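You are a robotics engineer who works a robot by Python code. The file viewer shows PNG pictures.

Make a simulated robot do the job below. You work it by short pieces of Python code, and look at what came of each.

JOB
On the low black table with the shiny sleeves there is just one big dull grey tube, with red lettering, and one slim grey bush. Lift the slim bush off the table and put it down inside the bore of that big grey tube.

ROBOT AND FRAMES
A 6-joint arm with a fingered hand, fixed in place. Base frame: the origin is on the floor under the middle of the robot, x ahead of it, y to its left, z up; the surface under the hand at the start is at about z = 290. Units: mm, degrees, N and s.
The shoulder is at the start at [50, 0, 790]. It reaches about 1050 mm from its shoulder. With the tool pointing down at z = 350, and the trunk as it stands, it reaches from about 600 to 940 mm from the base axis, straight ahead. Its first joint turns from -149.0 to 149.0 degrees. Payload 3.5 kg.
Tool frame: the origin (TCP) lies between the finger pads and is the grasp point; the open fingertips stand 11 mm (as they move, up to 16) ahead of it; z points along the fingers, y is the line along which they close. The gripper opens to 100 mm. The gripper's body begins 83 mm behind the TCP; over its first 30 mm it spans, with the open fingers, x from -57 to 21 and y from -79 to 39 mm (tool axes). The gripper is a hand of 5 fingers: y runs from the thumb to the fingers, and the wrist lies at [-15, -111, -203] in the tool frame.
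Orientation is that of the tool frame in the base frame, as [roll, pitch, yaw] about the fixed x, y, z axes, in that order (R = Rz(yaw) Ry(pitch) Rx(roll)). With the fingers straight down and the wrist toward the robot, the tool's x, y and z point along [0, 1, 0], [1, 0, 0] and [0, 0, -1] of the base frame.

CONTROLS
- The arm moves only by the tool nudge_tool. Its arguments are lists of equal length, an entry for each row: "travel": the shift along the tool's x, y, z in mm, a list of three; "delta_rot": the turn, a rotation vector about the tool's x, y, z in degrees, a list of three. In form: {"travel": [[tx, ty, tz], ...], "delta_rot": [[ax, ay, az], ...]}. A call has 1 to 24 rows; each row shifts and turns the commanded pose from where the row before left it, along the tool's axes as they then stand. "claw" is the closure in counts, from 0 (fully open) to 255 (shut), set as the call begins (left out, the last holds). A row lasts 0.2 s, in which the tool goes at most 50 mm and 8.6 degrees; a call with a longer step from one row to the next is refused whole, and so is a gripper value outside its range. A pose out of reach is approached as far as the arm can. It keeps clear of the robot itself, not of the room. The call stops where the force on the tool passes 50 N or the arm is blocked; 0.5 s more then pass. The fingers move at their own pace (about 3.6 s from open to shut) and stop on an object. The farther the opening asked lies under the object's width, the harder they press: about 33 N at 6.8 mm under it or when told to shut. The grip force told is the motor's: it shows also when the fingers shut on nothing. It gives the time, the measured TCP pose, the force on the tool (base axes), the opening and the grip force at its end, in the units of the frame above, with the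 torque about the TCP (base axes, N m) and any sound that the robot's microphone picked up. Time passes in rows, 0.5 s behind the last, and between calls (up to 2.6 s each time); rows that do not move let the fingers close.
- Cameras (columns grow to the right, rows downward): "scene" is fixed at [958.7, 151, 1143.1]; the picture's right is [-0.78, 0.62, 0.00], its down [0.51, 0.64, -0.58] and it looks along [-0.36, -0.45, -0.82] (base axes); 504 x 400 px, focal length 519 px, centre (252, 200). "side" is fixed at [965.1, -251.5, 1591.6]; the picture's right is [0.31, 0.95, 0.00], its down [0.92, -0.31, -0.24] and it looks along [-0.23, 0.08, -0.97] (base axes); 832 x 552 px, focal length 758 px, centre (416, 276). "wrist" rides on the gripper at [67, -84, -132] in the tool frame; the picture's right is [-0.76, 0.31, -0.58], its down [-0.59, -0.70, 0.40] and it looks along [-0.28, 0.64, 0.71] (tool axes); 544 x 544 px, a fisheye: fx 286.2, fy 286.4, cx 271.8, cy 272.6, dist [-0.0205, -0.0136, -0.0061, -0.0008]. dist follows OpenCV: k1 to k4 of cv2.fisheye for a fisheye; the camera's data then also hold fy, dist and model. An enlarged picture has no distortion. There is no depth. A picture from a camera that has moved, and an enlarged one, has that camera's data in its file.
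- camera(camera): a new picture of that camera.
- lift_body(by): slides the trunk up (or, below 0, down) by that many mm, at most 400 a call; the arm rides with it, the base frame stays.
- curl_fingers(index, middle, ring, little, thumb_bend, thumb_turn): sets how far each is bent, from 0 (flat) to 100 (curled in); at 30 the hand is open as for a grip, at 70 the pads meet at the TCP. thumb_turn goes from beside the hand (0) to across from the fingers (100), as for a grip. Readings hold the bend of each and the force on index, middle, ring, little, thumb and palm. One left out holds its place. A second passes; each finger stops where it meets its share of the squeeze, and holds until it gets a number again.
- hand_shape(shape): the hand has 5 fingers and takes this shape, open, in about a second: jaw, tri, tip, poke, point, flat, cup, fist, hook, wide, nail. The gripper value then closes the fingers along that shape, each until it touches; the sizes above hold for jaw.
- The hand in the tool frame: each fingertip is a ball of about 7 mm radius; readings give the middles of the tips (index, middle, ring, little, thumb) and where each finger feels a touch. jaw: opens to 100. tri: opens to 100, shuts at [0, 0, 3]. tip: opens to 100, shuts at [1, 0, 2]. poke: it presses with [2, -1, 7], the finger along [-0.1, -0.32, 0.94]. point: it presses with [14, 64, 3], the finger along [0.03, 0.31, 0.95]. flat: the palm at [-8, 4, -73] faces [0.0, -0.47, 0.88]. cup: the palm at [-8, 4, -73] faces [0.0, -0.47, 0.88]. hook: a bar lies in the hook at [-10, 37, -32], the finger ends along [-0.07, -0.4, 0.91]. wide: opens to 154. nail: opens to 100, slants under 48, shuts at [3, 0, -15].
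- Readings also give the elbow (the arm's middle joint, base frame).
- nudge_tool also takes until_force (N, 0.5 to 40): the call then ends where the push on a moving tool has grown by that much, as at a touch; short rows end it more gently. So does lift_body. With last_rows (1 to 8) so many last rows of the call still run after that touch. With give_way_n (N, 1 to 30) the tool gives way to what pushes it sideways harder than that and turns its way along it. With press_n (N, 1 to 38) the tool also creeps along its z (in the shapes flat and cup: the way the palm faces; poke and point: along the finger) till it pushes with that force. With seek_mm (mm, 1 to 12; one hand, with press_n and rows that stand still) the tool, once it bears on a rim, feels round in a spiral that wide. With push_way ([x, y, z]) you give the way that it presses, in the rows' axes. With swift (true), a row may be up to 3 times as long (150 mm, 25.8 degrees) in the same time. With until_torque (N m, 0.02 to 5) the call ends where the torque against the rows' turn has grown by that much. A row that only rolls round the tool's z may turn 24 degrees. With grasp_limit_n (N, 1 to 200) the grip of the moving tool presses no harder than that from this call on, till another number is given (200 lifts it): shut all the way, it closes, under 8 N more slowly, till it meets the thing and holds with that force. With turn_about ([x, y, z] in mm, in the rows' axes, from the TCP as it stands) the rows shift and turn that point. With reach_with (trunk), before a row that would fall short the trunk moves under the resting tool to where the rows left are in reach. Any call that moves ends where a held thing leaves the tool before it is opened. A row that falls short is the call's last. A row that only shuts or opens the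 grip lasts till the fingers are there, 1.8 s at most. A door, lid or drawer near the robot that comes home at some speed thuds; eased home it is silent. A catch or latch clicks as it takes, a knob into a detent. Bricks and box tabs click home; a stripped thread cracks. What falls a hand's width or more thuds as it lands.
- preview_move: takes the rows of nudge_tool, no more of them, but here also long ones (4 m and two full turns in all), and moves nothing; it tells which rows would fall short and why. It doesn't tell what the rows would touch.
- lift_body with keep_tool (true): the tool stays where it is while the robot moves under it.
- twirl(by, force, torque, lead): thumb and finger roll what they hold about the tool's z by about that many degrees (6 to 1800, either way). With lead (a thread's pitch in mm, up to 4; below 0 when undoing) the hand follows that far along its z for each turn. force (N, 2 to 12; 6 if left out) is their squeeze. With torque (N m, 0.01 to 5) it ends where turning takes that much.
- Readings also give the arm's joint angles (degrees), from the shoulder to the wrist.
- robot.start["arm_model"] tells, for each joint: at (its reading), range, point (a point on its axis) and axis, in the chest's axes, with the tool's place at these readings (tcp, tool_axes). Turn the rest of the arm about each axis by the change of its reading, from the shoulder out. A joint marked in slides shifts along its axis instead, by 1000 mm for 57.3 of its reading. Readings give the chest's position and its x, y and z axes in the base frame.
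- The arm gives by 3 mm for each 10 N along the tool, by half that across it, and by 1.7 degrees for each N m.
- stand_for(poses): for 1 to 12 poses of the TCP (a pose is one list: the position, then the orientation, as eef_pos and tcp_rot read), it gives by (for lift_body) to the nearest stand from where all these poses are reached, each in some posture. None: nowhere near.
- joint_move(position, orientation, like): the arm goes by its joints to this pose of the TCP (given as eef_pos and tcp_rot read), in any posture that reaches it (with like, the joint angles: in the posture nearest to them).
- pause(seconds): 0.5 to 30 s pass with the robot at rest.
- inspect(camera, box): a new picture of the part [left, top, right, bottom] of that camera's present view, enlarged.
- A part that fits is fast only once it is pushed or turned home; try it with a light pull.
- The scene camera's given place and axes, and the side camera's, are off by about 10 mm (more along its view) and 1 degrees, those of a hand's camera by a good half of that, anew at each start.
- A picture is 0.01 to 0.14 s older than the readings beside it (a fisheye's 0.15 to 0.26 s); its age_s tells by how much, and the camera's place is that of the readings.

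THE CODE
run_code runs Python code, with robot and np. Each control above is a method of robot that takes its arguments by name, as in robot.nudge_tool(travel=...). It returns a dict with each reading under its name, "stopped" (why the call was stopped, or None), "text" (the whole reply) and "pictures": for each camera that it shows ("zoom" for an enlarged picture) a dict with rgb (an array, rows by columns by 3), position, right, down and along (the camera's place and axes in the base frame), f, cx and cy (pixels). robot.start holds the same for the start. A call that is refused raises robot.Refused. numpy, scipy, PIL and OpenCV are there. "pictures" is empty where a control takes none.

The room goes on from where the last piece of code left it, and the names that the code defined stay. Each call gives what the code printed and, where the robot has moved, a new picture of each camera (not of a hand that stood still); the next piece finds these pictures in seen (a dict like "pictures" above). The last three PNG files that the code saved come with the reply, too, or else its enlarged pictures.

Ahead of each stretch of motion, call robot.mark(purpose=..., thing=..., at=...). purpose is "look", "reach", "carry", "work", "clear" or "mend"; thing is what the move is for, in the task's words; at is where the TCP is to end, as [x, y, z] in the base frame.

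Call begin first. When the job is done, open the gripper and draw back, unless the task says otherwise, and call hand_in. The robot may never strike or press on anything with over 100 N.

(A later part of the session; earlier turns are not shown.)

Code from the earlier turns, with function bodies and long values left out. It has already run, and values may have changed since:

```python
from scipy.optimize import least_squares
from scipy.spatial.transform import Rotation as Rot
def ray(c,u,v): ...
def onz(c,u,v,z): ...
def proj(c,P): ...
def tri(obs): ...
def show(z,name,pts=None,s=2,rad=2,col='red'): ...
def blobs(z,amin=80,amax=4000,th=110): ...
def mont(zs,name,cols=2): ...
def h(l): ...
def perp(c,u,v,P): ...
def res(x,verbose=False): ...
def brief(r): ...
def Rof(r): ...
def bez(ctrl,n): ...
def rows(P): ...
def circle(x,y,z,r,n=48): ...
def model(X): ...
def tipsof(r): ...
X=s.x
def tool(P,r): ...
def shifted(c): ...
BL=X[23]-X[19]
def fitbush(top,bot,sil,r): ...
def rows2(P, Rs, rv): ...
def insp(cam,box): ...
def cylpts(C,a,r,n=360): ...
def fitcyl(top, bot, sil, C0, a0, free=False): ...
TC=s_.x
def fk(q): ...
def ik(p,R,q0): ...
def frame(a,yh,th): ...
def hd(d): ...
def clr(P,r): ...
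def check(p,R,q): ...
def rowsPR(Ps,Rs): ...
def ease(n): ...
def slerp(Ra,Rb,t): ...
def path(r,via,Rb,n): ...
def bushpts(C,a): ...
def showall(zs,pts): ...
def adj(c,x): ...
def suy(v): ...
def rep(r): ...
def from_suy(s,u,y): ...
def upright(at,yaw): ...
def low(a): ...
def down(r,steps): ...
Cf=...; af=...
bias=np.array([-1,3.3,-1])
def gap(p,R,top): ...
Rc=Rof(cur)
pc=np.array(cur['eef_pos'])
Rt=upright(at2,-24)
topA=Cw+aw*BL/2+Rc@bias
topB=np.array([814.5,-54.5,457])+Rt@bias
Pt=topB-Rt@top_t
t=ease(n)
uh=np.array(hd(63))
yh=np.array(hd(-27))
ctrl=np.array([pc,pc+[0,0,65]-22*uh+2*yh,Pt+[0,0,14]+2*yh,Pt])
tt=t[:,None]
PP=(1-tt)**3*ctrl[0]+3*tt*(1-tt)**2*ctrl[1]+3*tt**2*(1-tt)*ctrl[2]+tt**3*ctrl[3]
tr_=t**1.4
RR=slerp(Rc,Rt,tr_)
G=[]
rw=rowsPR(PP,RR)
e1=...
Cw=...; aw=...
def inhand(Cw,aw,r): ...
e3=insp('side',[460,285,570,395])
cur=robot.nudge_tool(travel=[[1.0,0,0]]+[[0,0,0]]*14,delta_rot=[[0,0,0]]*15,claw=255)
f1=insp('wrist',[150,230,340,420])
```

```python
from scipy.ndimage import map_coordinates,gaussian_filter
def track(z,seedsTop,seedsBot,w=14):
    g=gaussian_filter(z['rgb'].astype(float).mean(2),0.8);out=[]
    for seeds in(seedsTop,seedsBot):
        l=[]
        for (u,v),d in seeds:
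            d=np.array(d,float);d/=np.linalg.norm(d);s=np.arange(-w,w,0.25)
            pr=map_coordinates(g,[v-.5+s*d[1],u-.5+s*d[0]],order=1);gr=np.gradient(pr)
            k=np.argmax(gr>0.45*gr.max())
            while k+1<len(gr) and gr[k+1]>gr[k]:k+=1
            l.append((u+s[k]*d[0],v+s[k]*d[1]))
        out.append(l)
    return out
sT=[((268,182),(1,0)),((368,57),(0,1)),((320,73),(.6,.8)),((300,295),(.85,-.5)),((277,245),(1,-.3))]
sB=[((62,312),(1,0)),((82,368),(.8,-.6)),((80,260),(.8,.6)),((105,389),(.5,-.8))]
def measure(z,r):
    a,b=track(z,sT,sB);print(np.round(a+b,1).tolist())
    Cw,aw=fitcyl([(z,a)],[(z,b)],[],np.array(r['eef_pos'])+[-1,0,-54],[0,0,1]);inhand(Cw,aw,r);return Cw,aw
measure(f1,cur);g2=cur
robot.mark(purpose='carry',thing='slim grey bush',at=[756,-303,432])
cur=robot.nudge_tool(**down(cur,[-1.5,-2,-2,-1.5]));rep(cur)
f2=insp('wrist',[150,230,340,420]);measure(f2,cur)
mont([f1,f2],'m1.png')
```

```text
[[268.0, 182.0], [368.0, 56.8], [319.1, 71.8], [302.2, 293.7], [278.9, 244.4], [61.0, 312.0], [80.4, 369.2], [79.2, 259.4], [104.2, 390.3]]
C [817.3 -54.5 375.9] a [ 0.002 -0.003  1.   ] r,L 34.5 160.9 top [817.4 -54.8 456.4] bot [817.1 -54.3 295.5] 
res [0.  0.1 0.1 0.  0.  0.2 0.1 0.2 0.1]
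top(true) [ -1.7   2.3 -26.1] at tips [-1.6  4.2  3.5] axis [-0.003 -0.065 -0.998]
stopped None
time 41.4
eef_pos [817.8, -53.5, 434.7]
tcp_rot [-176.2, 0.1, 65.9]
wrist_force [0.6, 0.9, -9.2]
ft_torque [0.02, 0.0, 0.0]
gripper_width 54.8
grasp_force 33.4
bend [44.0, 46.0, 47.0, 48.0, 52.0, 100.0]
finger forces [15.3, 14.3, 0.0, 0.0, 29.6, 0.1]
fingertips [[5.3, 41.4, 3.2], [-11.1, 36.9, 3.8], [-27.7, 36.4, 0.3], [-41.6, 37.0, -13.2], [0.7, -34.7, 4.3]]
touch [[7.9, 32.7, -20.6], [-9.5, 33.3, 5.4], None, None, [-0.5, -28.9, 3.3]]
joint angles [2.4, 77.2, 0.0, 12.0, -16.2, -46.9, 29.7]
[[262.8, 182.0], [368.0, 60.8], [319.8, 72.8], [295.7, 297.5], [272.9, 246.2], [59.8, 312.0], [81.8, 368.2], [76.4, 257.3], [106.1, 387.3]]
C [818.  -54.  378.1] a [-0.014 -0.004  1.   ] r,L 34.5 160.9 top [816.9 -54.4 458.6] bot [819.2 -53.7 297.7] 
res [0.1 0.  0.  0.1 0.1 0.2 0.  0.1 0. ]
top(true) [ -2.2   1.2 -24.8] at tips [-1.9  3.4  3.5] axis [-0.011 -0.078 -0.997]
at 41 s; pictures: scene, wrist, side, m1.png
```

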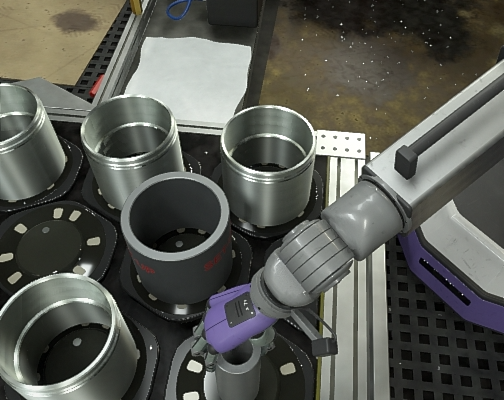

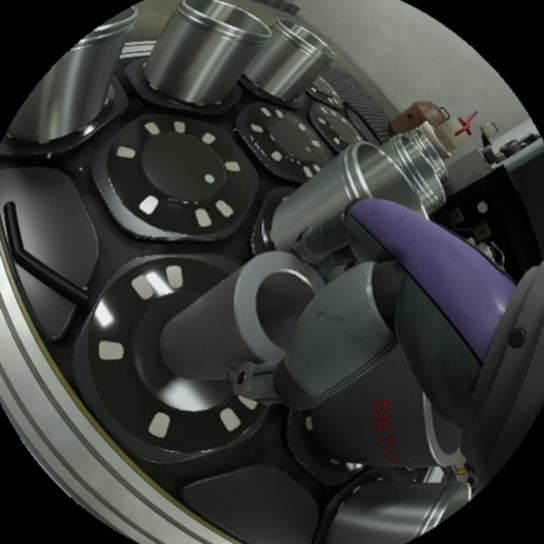

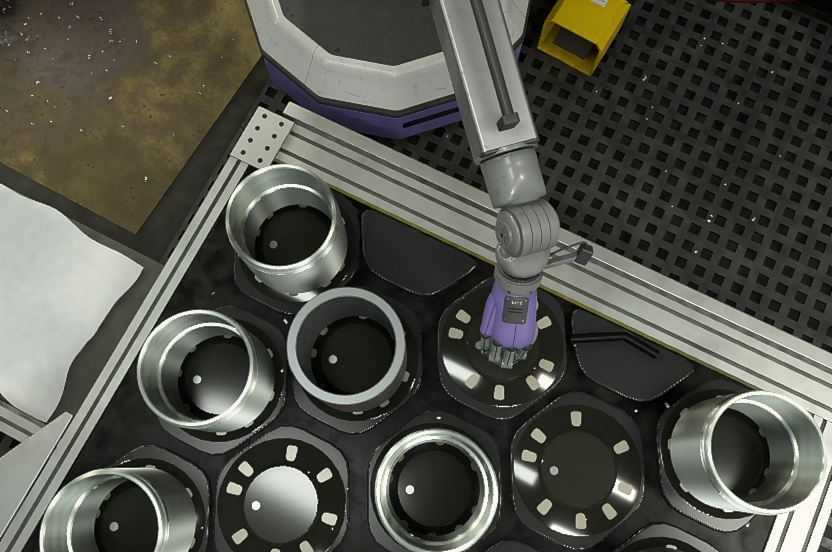

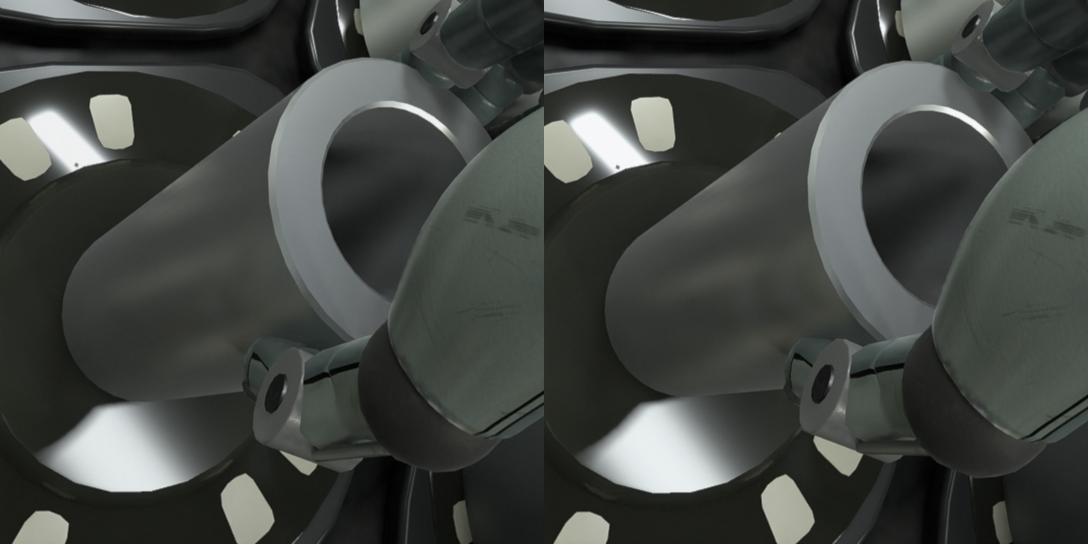

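```python
fs=[f2]
for i in range(2):
    cur=robot.pause(seconds=1.5);rep(cur)
    f=insp('wrist',[150,230,340,420]);fs.append(f);Cw,aw=measure(f,cur);print()
    T=tool(Cw+aw*BL/2,cur)+bias
    if np.linalg.norm(T-[-2.2,1.2,-24.8])>2.5:break
mont(fs,'m1.png',3)
```

```text
stopped None
time 42.9
eef_pos [817.8, -53.5, 434.7]
tcp_rot [-176.2, 0.1, 65.9]
wrist_force [-0.3, 0.5, -8.7]
mean force [-0.15, -0.1, -8.98]
ft_torque [-0.02, 0.03, -0.01]
gripper_width 55.1
grasp_force 32.8
bend [43.0, 46.0, 47.0, 48.0, 52.0, 100.0]
finger forces [16.8, 14.0, 0.1, 0.0, 30.8, 0.0]
fingertips [[7.7, 40.9, 3.9], [-11.1, 36.9, 3.8], [-27.7, 36.4, 0.3], [-41.6, 37.0, -13.2], [0.2, -34.1, 3.9]]
touch [[9.4, 33.0, -21.4], [-10.0, 33.0, 5.1], None, None, [-1.1, -29.5, 2.6]]
joint angles [2.4, 77.2, 0.0, 12.0, -16.2, -46.9, 29.7]
[[261.8, 182.0], [368.0, 62.8], [320.9, 74.2], [294.2, 298.4], [271.3, 246.7], [65.0, 312.0], [82.8, 367.4], [80.6, 260.4], [105.5, 388.2]]
C [817.3 -54.9 378.4] a [-0.012  0.008  1.   ] r,L 34.5 160.9 top [816.4 -54.2 458.9] bot [818.2 -55.5 298. ] 
res [0.1 0.  0.  0.  0.1 0.  0.  0.  0. ]
top(true) [ -2.3   0.7 -25.1] at tips [-2.3  3.   3.5] axis [ 0.001 -0.08  -0.997]

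stopped None
time 44.4
eef_pos [817.8, -53.5, 434.7]
tcp_rot [-176.2, 0.1, 65.9]
wrist_force [0.4, -0.3, -9.5]
mean force [-0.02, -0.02, -9.04]
ft_torque [-0.02, 0.01, 0.0]
gripper_width 55.1
grasp_force 33.2
bend [43.0, 46.0, 47.0, 48.0, 52.0, 100.0]
finger forces [16.8, 14.1, 0.1, 0.0, 30.8, 0.0]
fingertips [[7.7, 40.9, 3.9], [-11.1, 36.9, 3.8], [-27.7, 36.4, 0.3], [-41.6, 37.0, -13.2], [0.2, -34.1, 3.9]]
touch [[9.3, 32.4, -22.2], [-10.7, 32.7, 4.7], None, None, [-1.4, -29.7, 3.6]]
joint angles [2.4, 77.2, 0.0, 12.0, -16.2, -46.9, 29.7]
[[261.8, 182.0], [368.0, 63.0], [321.0, 74.4], [294.2, 298.4], [270.8, 246.9], [63.8, 312.0], [82.6, 367.6], [80.6, 260.4], [105.5, 388.2]]
C [817.4 -54.9 378. ] a [-0.011  0.006  1.   ] r,L 34.5 160.9 top [816.5 -54.4 458.5] bot [818.3 -55.4 297.6] 
res [0.1 0.1 0.1 0.  0.  0.2 0.1 0.1 0. ]
top(true) [ -2.4   0.9 -24.7] at tips [-2.4  3.1  3.5] axis [-0.    -0.079 -0.997]
at 44 s; pictures: scene, wrist, side, m1.png
```

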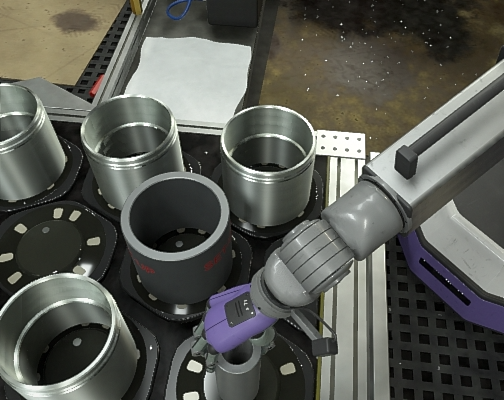

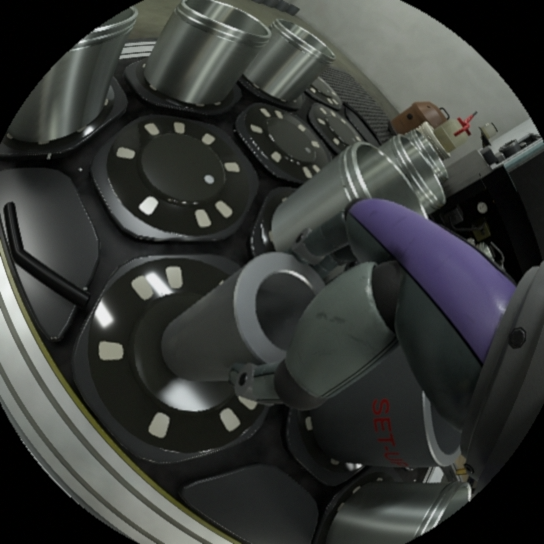

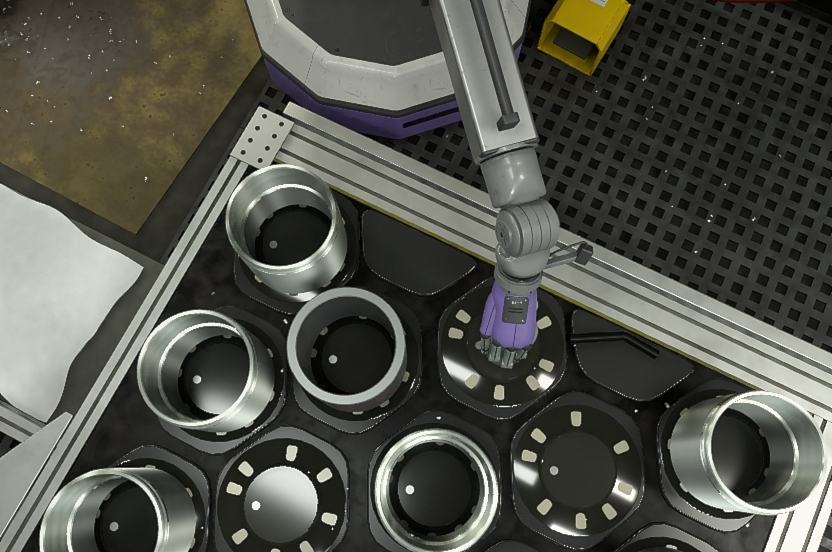

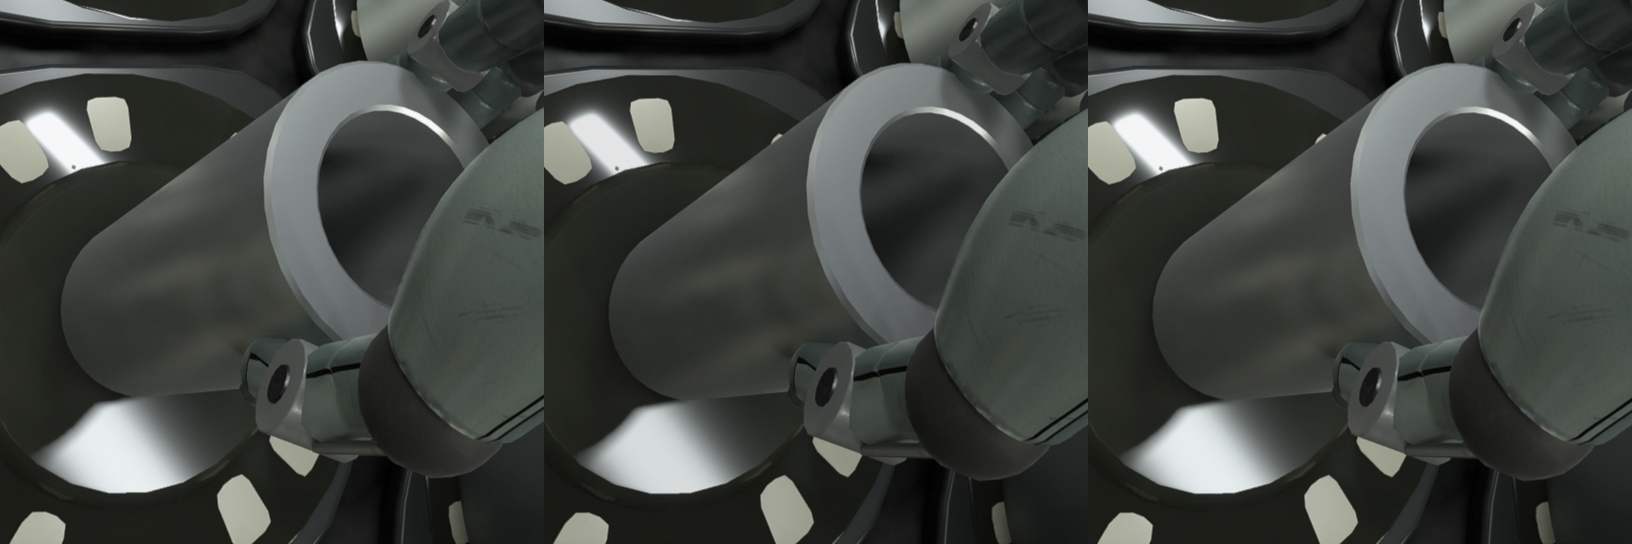

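```python
c=np.array(cur['eef_pos']);end=[755,-302,612]
via=[[c[0],c[1],625],[c[0]-5,c[1]-20,670],[755,-302,655],end]
P=bez([c]+via,24)
print(min(max(np.linalg.norm(p[:2]+[2,-3]-TC)-91-35,p[2]-140-449) for p in P),np.linalg.norm(np.diff(P,axis=0),axis=1).max())
robot.mark(purpose='carry',thing='slim grey bush',at=[755,-302,432])
cur=robot.nudge_tool(**path(cur,via,Rof(cur),24));rep(cur)
f=insp('wrist',[150,230,340,420])
h1=insp('wrist',[100,250,300,450]);h2=insp('scene',[90,100,260,300])
M=np.r_[circle(*TC,X[27],X[28]),circle(*TC,X[27],X[29])]
show(f,'a.png',s=1);show(h1,'b.png',proj(adj(h1,X),M),rad=3);show(h2,'c.png',proj(adj(h2,X),np.r_[M,tipsof(cur)]))
if cur['stopped'] is None:Cw,aw=measure(f,cur)
```

```text
23.0 27.3302400587457
stopped None
time 49.5
eef_pos [753.9, -303.4, 613.9]
tcp_rot [-176.6, 0.0, 65.9]
wrist_force [0.0, 0.2, -9.0]
ft_torque [-0.01, 0.02, 0.02]
gripper_width 55.0
grasp_force 32.7
bend [42.0, 46.0, 47.0, 48.0, 52.0, 100.0]
finger forces [19.3, 13.2, 0.0, 0.0, 32.6, 0.1]
fingertips [[4.6, 41.4, 4.1], [-11.9, 35.5, 5.1], [-27.7, 36.4, 0.3], [-41.6, 37.0, -13.2], [-1.6, -33.3, 3.9]]
touch [[8.3, 32.1, -25.9], [-11.4, 31.8, 5.1], None, None, [-0.9, -29.6, 3.6]]
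joint angles [24.5, 92.2, 0.0, 10.7, 0.3, -58.5, -0.6]
[[261.8, 182.0], [368.0, 66.8], [323.9, 78.2], [291.8, 299.8], [269.1, 247.4], [68.8, 312.0], [88.4, 363.2], [84.6, 263.4], [105.3, 388.6]]
C [ 753.6 -304.8  557.4] a [-0.022  0.02   1.   ] r,L 34.5 160.9 top [ 751.8 -303.2  637.8] bot [ 755.4 -306.4  476.9] 
res [0.2 0.  0.1 0.1 0.  0.4 1.1 0.  0.8]
top(true) [ -1.7  -0.1 -24.7] at tips [-2.   2.4  3.5] axis [ 0.009 -0.087 -0.996]
at 50 s; pictures: scene, wrist, side, a.png, b.png, c.png
```

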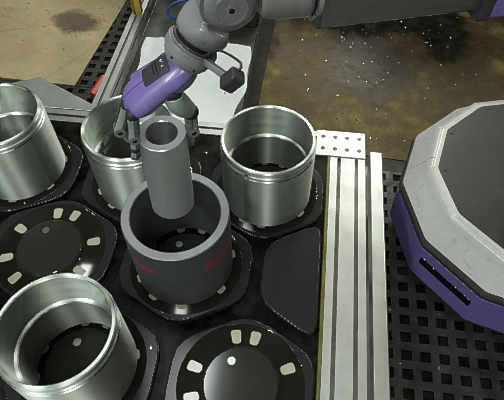

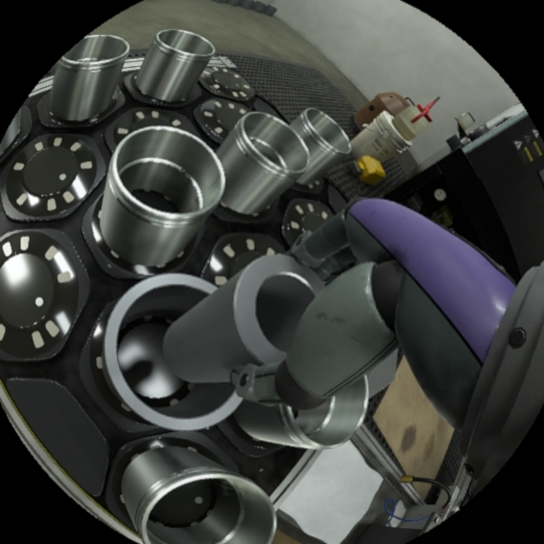

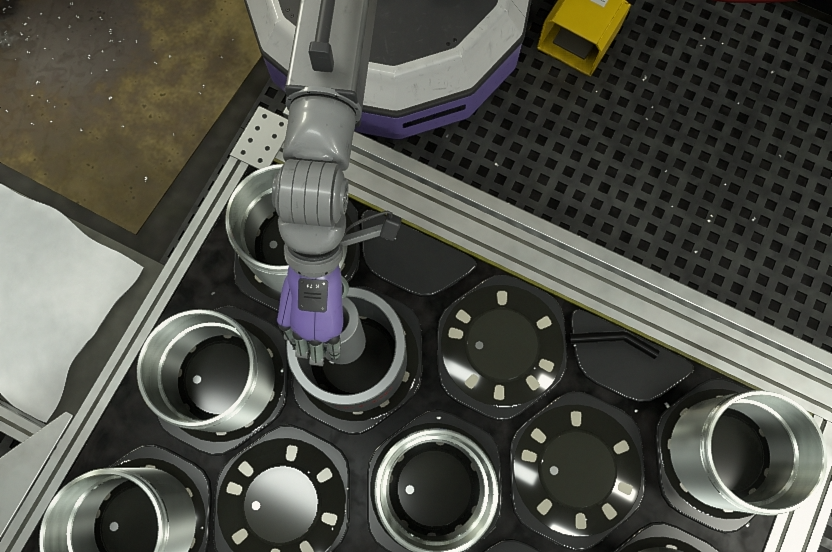

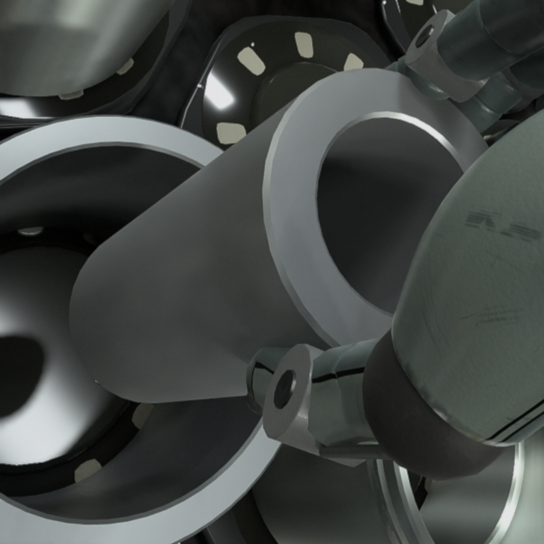

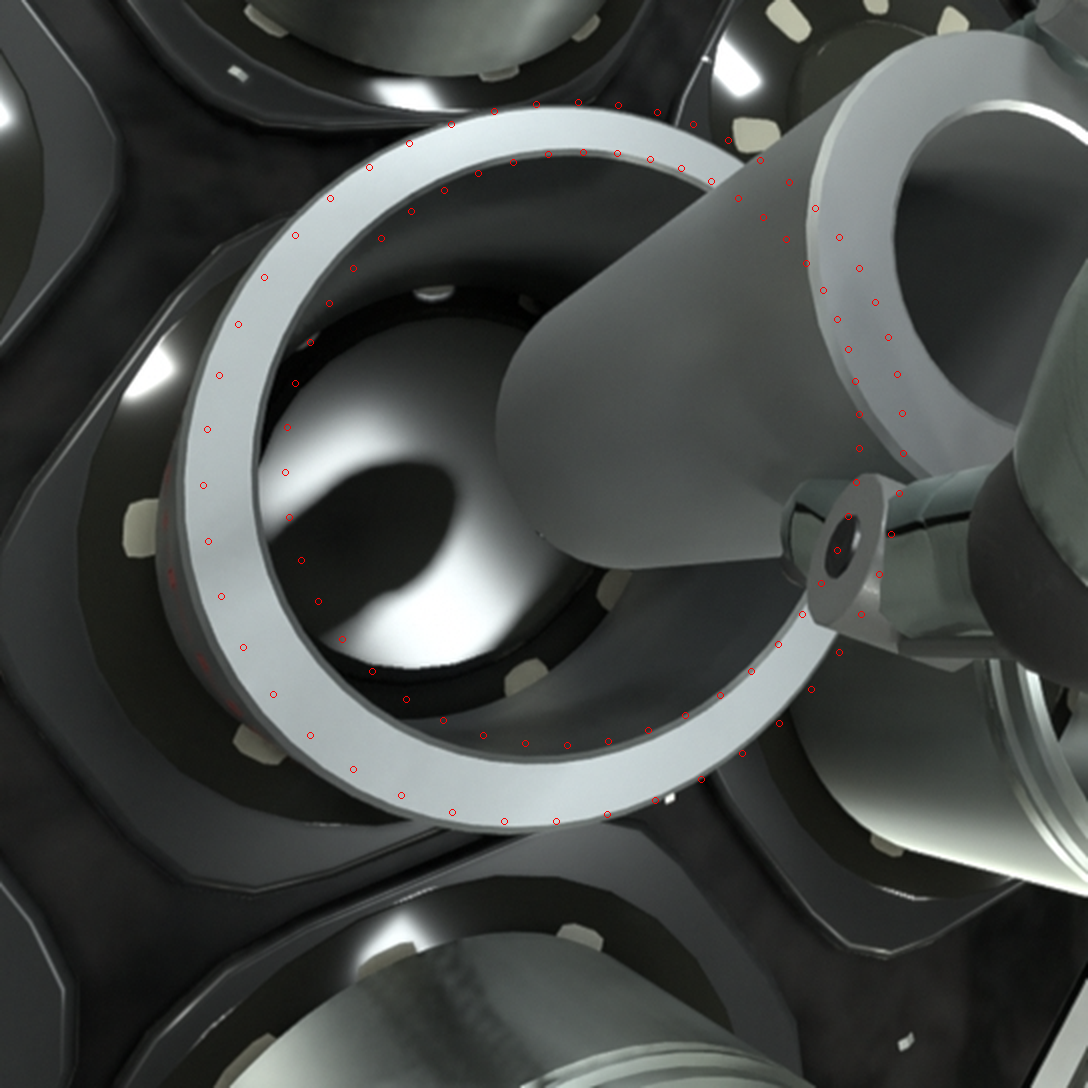

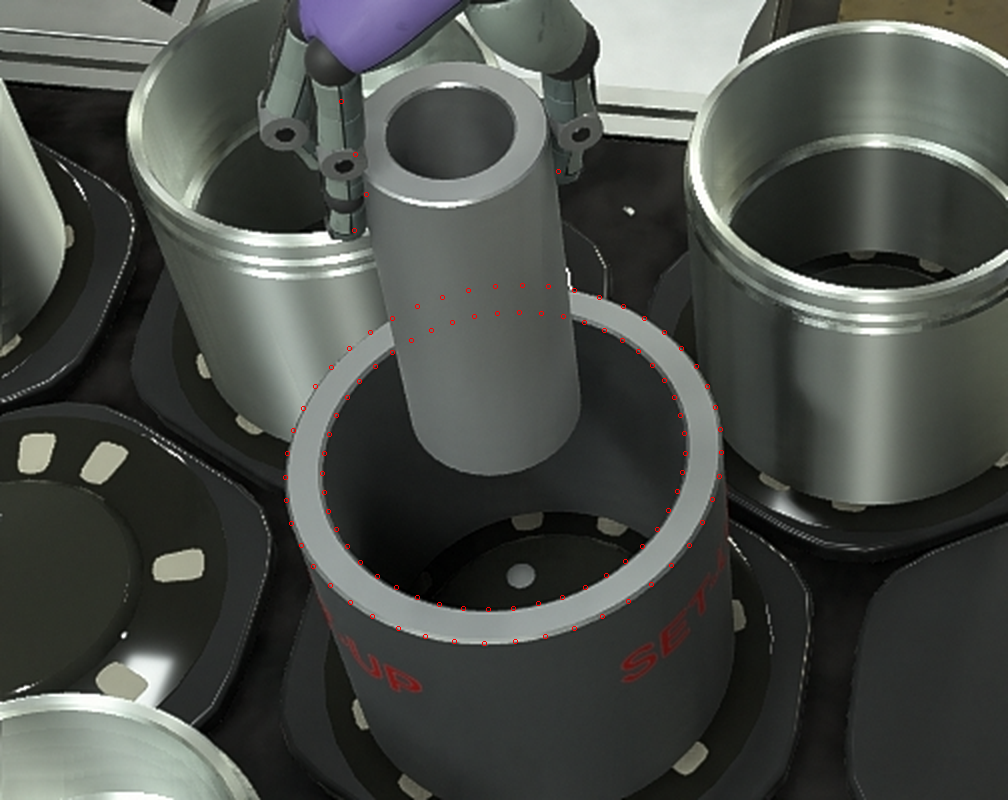

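```python
l=h([(183,490),(555,105),(515,834),(290,738),(300,212),(760,732),(720,146)])
def ff(p):return [np.linalg.norm(onz(adj(h1,X),u,v,p[2])[:2]-p[:2])-X[28] for u,v in l]
s_=least_squares(ff,[758,-308,447]);print('tube by wrist',s_.x.round(1),s_.fun.round(1))
Cs,as_=fitcyl([(h2,h([(455,62),(548,125),(440,209),(362,150)]))],[(h2,h([(490,476),(581,405),(410,428),(550,459),(440,461)]))],[(h2,h([(380,250),(565,250)]))],Cw,[0,0,1])
h3=insp('side',[265,265,425,425]);show(h3,'c.png',proj(adj(h3,X),np.r_[M,bushpts(Cs,as_),tipsof(cur)]))
```

```text
tube by wrist [ 756.9 -304.4  446. ] [-0.1 -0.   0.8 -0.7  0.3 -0.3 -0.1]
C [ 751.9 -314.7  549.2] a [-0.037  0.009  0.999] r,L 34.5 160.9 top [ 748.9 -314.   629.6] bot [ 754.8 -315.5  468.8] 
res [ 1.1  2.   1.   1.6  0.1  0.6  1.4  0.6  0.4 -0.9 -0.2]
at 50 s; pictures: c.png
```

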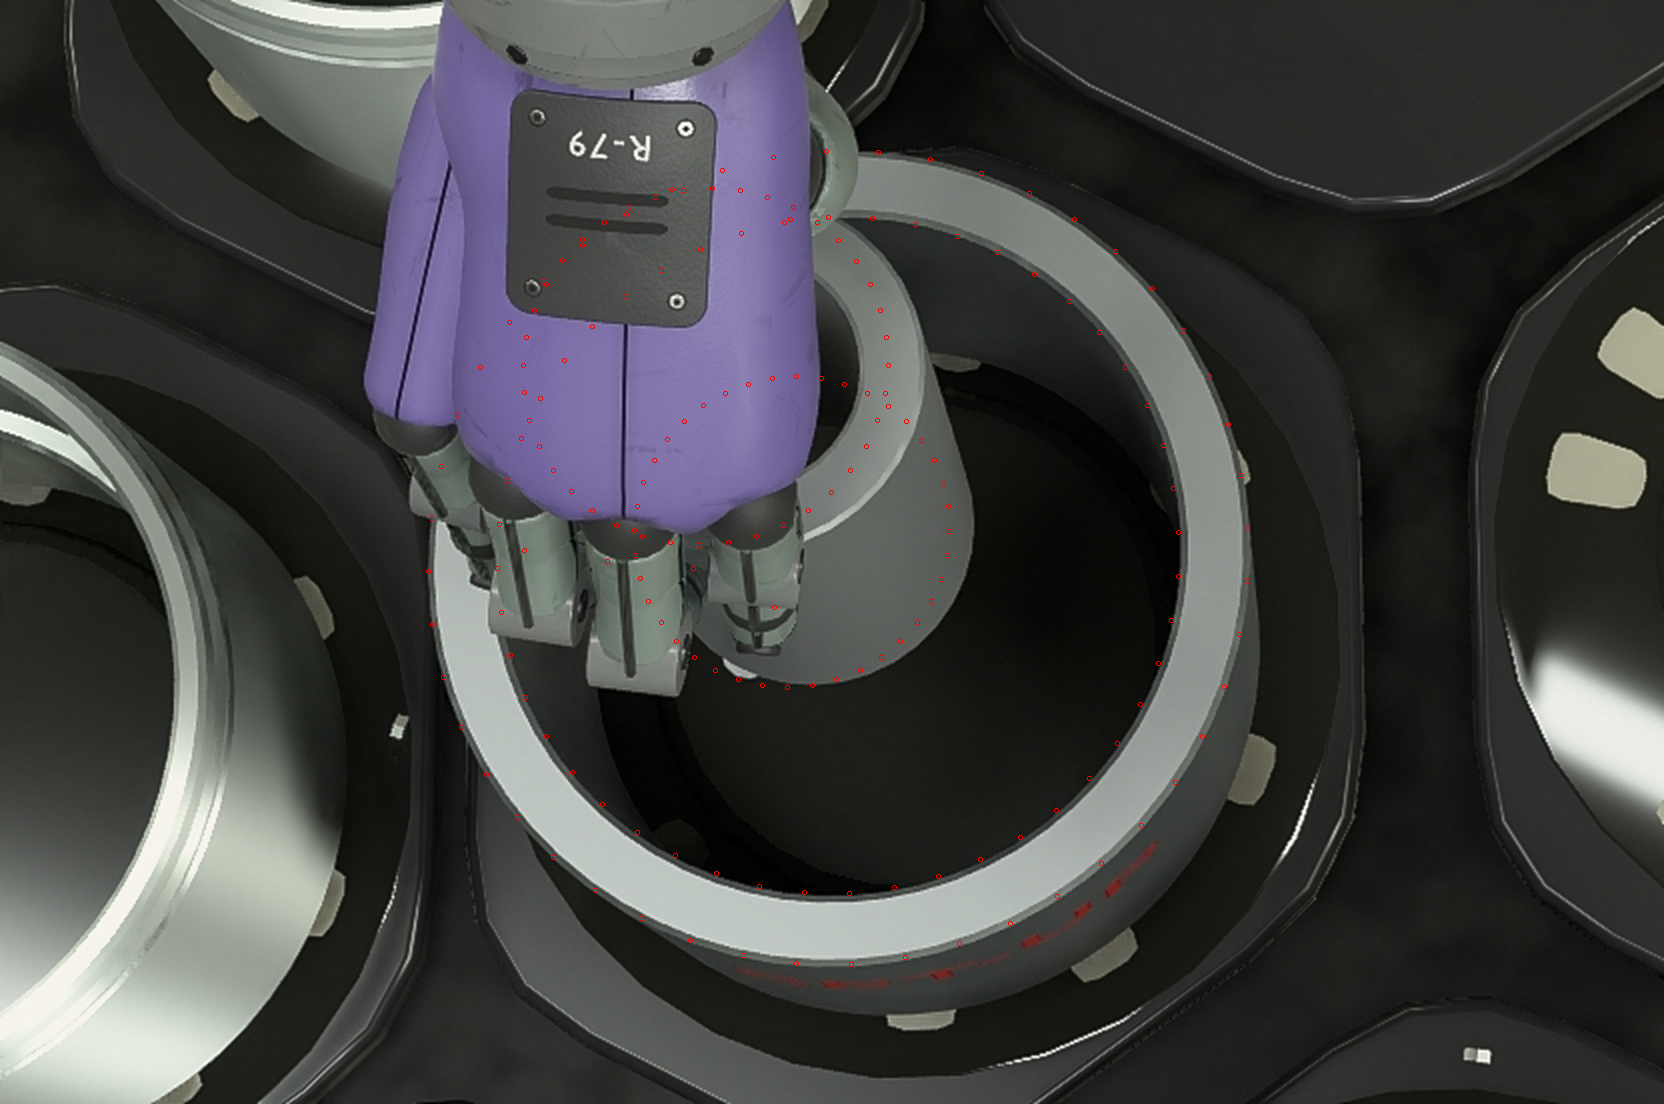

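```python
c=np.array(cur['eef_pos'])
Rn=Rot.from_rotvec(np.cross([-0.02,0.015,1],[0,0,1])).as_matrix()@Rof(cur)
end=[c[0]+3,c[1]+5.5,444]
robot.mark(purpose='carry',thing='slim grey bush',at=[757,-298,432])
cur=robot.nudge_tool(**path(cur,[[end[0],end[1],560],end],Rn,12));rep(cur)
if cur['stopped'] is None and cur['wrist_force'][2]<-7:
    cur=robot.nudge_tool(until_force=6,**down(cur,[3,3,2]+[1.5]*8));print();rep(cur)
h1=insp('wrist',[120,190,400,500]);h2=insp('scene',[100,120,260,300]);h3=insp('side',[265,265,425,425])
show(h1,'a.png');show(h2,'b.png');show(h3,'c.png',s=1.5)
```

```text
stopped None
time 52.3
eef_pos [757.7, -297.4, 444.4]
tcp_rot [-175.1, -0.4, 66.0]
wrist_force [-1.0, -1.2, -9.0]
ft_torque [-0.02, 0.0, 0.01]
gripper_width 55.0
grasp_force 33.0
bend [42.0, 46.0, 47.0, 48.0, 52.0, 100.0]
finger forces [19.4, 13.4, 0.0, 0.0, 32.3, 0.0]
fingertips [[4.6, 41.4, 4.1], [-11.9, 35.5, 5.1], [-27.7, 36.4, 0.3], [-41.6, 37.0, -13.2], [-1.6, -33.3, 3.9]]
touch [[7.7, 31.8, -26.1], [-10.9, 32.1, 5.1], None, None, [-1.2, -29.5, 3.9]]
joint angles [24.0, 78.1, 0.0, 11.9, 0.3, -45.8, 0.0]

stopped stopped in row 9: the force on the tool changed by as much as was asked; the commanded pose now lies on the row's line, as far along as the tool got
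time 54.5
eef_pos [758.0, -298.1, 433.5]
tcp_rot [-175.1, -0.3, 65.9]
wrist_force [-0.2, -1.1, -5.3]
ft_torque [0.02, -0.01, -0.02]
gripper_width 55.2
grasp_force 33.2
bend [42.0, 46.0, 47.0, 48.0, 52.0, 100.0]
finger forces [19.4, 13.3, 0.0, 0.0, 32.3, 0.1]
fingertips [[4.6, 41.4, 4.1], [-11.9, 35.5, 5.1], [-27.7, 36.4, 0.3], [-41.6, 37.0, -13.2], [-1.6, -33.3, 3.9]]
touch [[8.2, 32.1, -25.8], [-11.2, 32.7, 5.5], None, None, [-1.2, -29.3, 3.5]]
joint angles [24.0, 77.2, 0.0, 12.0, 0.3, -45.0, 0.0]
at 55 s; pictures: scene, wrist, side, a.png, b.png, c.png
```

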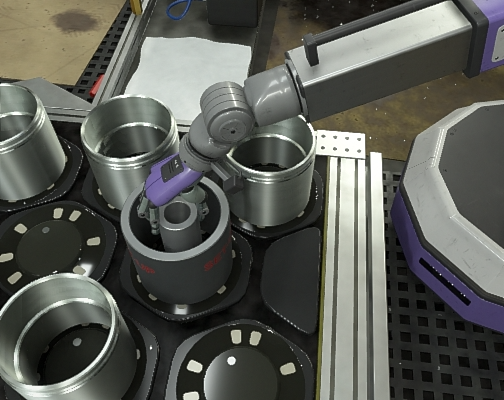

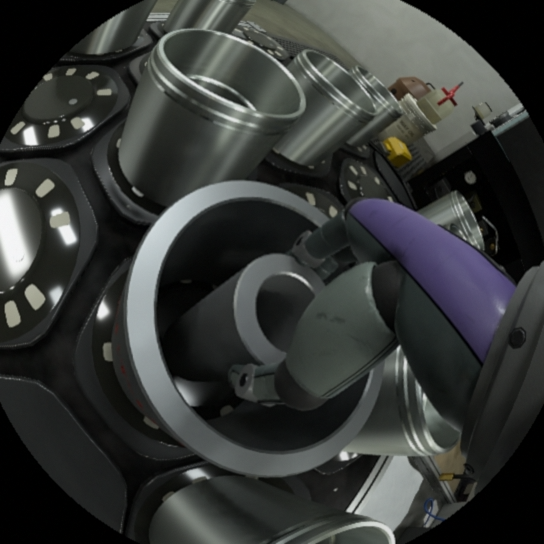

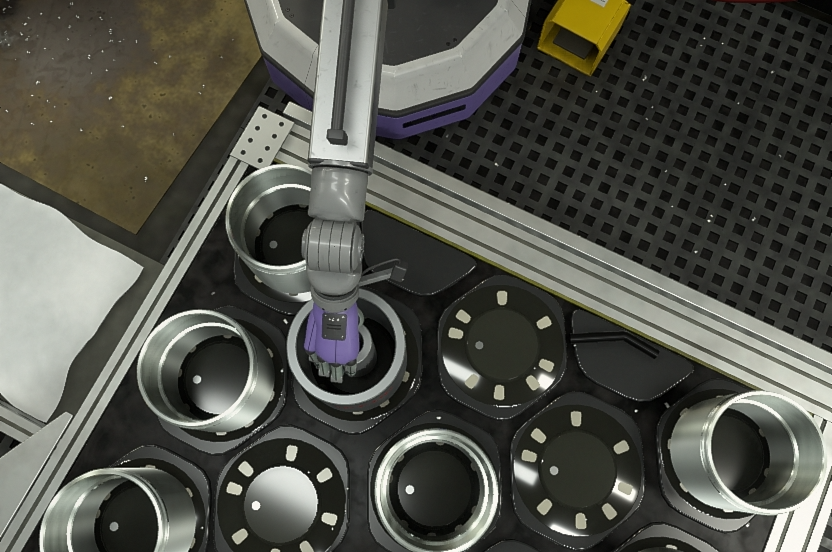

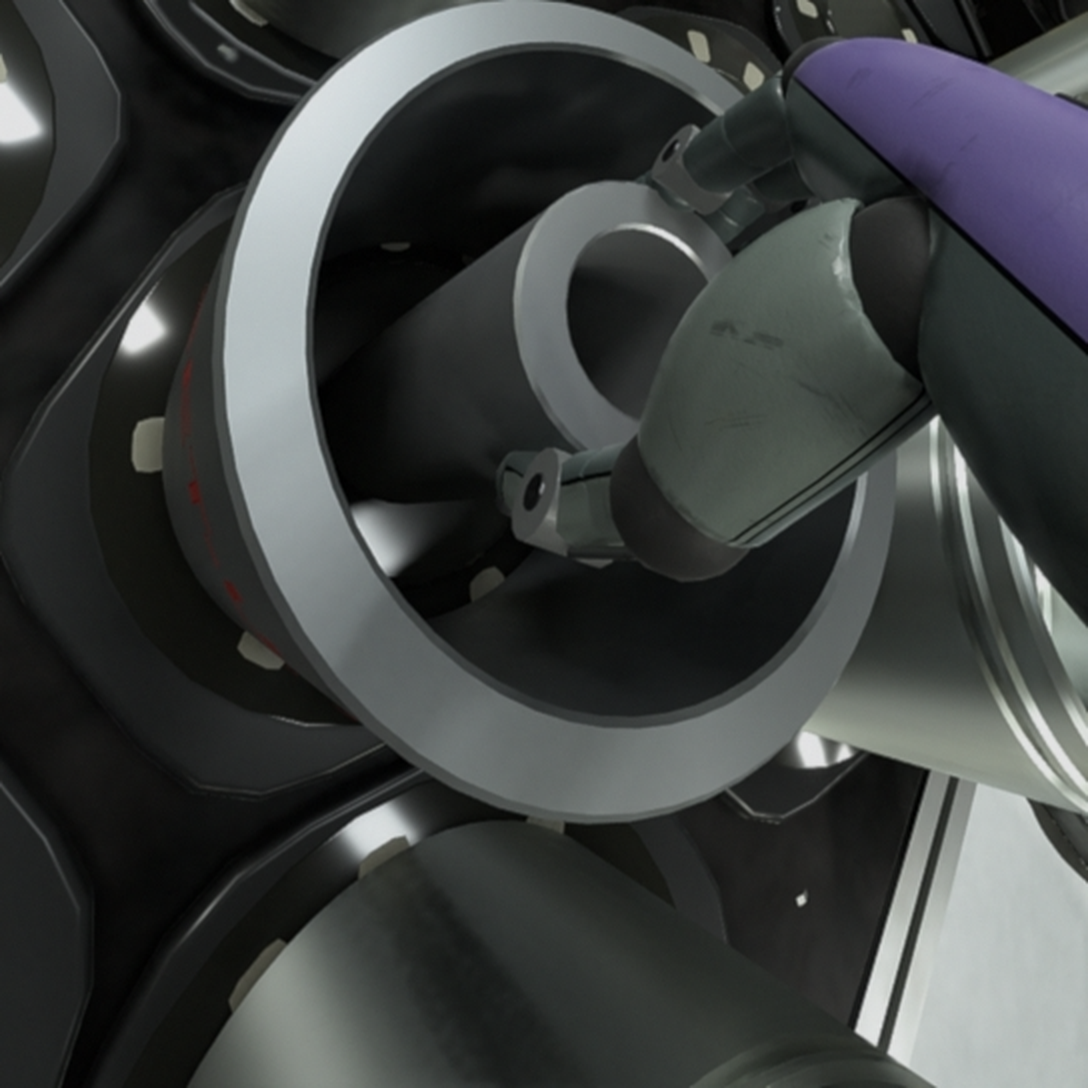

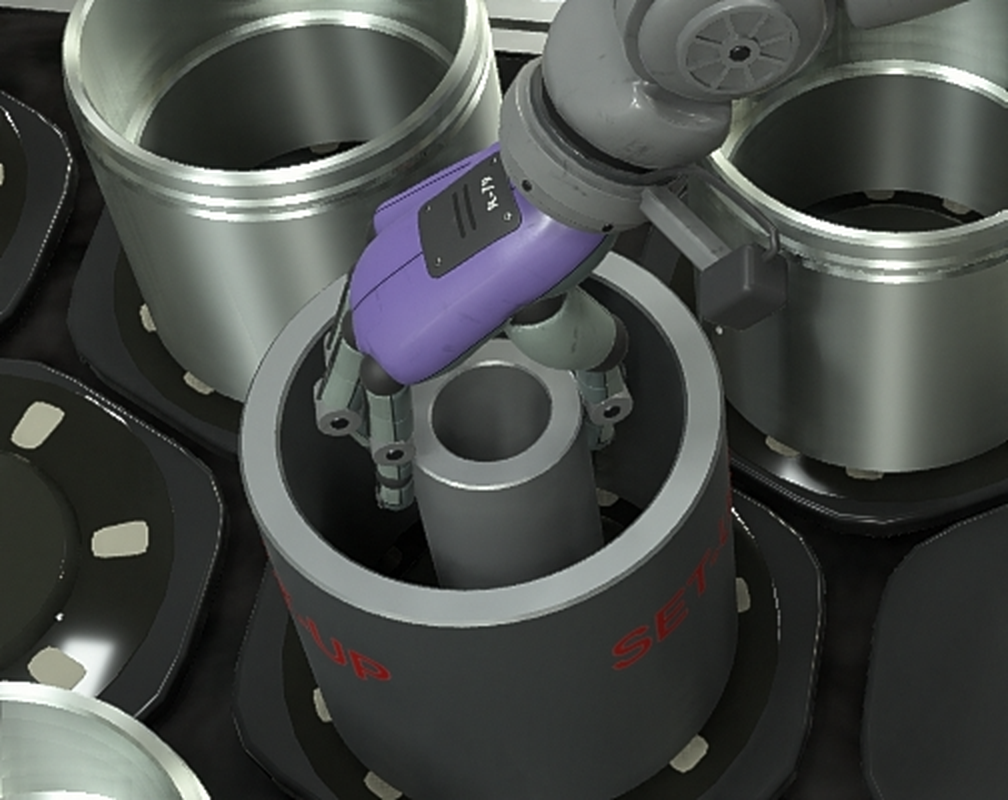

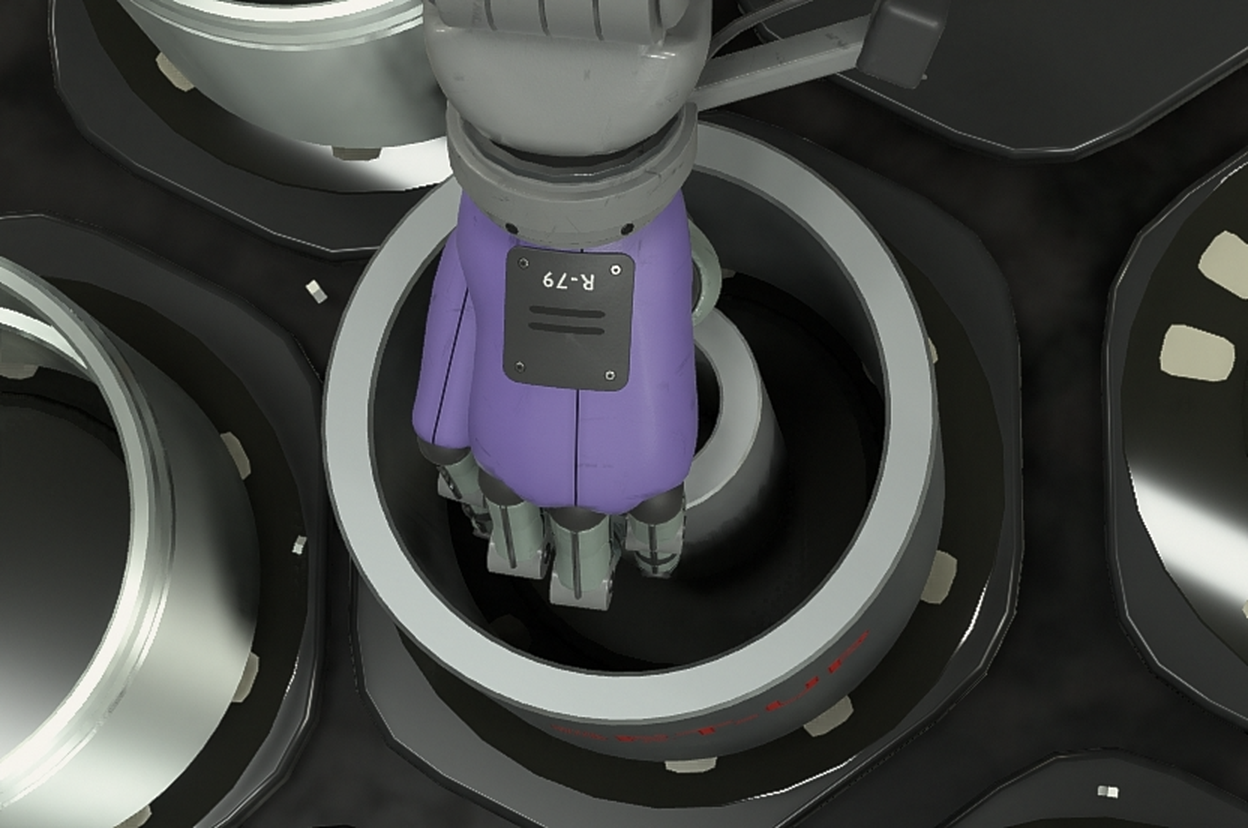

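```python
robot.mark(purpose='clear',thing='slim grey bush',at=[735,-285,600])
cur=robot.nudge_tool(claw=30,**down(cur,[1.2]+[0]*7));rep(cur)
if cur['gripper_width']>80 and max(cur['finger forces'])<1 and np.linalg.norm(cur['wrist_force'])<3:
    c=np.array(cur['eef_pos'])
    cur=robot.nudge_tool(**down(cur,[-5,-12,-16,-12]));print();rep(cur)
    if cur['stopped'] is None:
        cur=robot.nudge_tool(claw=0,**path(cur,[[c[0],c[1],560],[735,-285,600]],Rof(cur),6));print();rep(cur)
h1=insp('wrist',[90,230,310,450]);h2=insp('scene',[100,150,260,320]);h3=insp('side',[265,265,425,425])
show(h1,'a.png',s=1.5);show(h2,'b.png',proj(adj(h2,X),M));show(h3,'c.png',proj(adj(h3,X),M),s=1.5)
```

```text
stopped None
time 56.6
eef_pos [757.3, -296.8, 431.1]
tcp_rot [-175.2, -0.3, 65.9]
wrist_force [-0.3, -0.4, 0.1]
mean force [0.57, -0.44, 0.39]
ft_torque [-0.02, -0.02, 0.02]
gripper_width 89.9
grasp_force 0.0
bend [34.0, 34.0, 35.0, 35.0, 34.0, 98.0]
finger forces [0.0, 0.1, 0.1, 0.0, 0.1, 0.0]
fingertips [[6.2, 51.2, 1.3], [-11.1, 52.0, 2.8], [-28.0, 52.0, 0.1], [-43.4, 49.3, -18.1], [-0.2, -52.2, 3.0]]
joint angles [24.0, 77.0, 0.0, 12.0, 0.2, -44.7, 0.0]

stopped None
time 58.0
eef_pos [759.0, -297.4, 477.0]
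tcp_rot [-175.2, -0.2, 65.8]
wrist_force [0.0, 0.5, 0.0]
ft_torque [0.01, 0.0, 0.01]
gripper_width 89.3
grasp_force 0.0
bend [34.0, 34.0, 35.0, 35.0, 34.0, 98.0]
finger forces [0.1, 0.0, 0.1, 0.0, 0.1, 0.0]
fingertips [[6.0, 51.0, 1.3], [-11.1, 52.0, 2.8], [-28.0, 52.0, 0.1], [-43.4, 49.3, -18.1], [-0.2, -52.2, 3.0]]
joint angles [24.0, 80.7, 0.0, 11.6, 0.2, -48.5, 0.1]

stopped None
time 59.6
eef_pos [734.3, -285.2, 601.3]
tcp_rot [-175.3, -0.2, 65.8]
wrist_force [0.7, -0.2, -0.4]
ft_torque [0.0, -0.01, -0.04]
gripper_width 99.8
grasp_force 0.2
bend [30.0, 30.0, 29.0, 30.0, 27.0, 98.0]
finger forces [0.1, 0.1, 0.0, 0.0, 0.0, 0.0]
fingertips [[6.1, 55.2, 0.2], [-10.0, 56.6, 3.4], [-28.2, 57.8, 1.6], [-44.1, 52.5, -21.1], [0.4, -57.8, 2.2]]
joint angles [23.8, 91.2, 0.0, 9.5, 0.1, -58.9, 0.3]
at 60 s; pictures: scene, wrist, side, a.png, b.png, c.png
```

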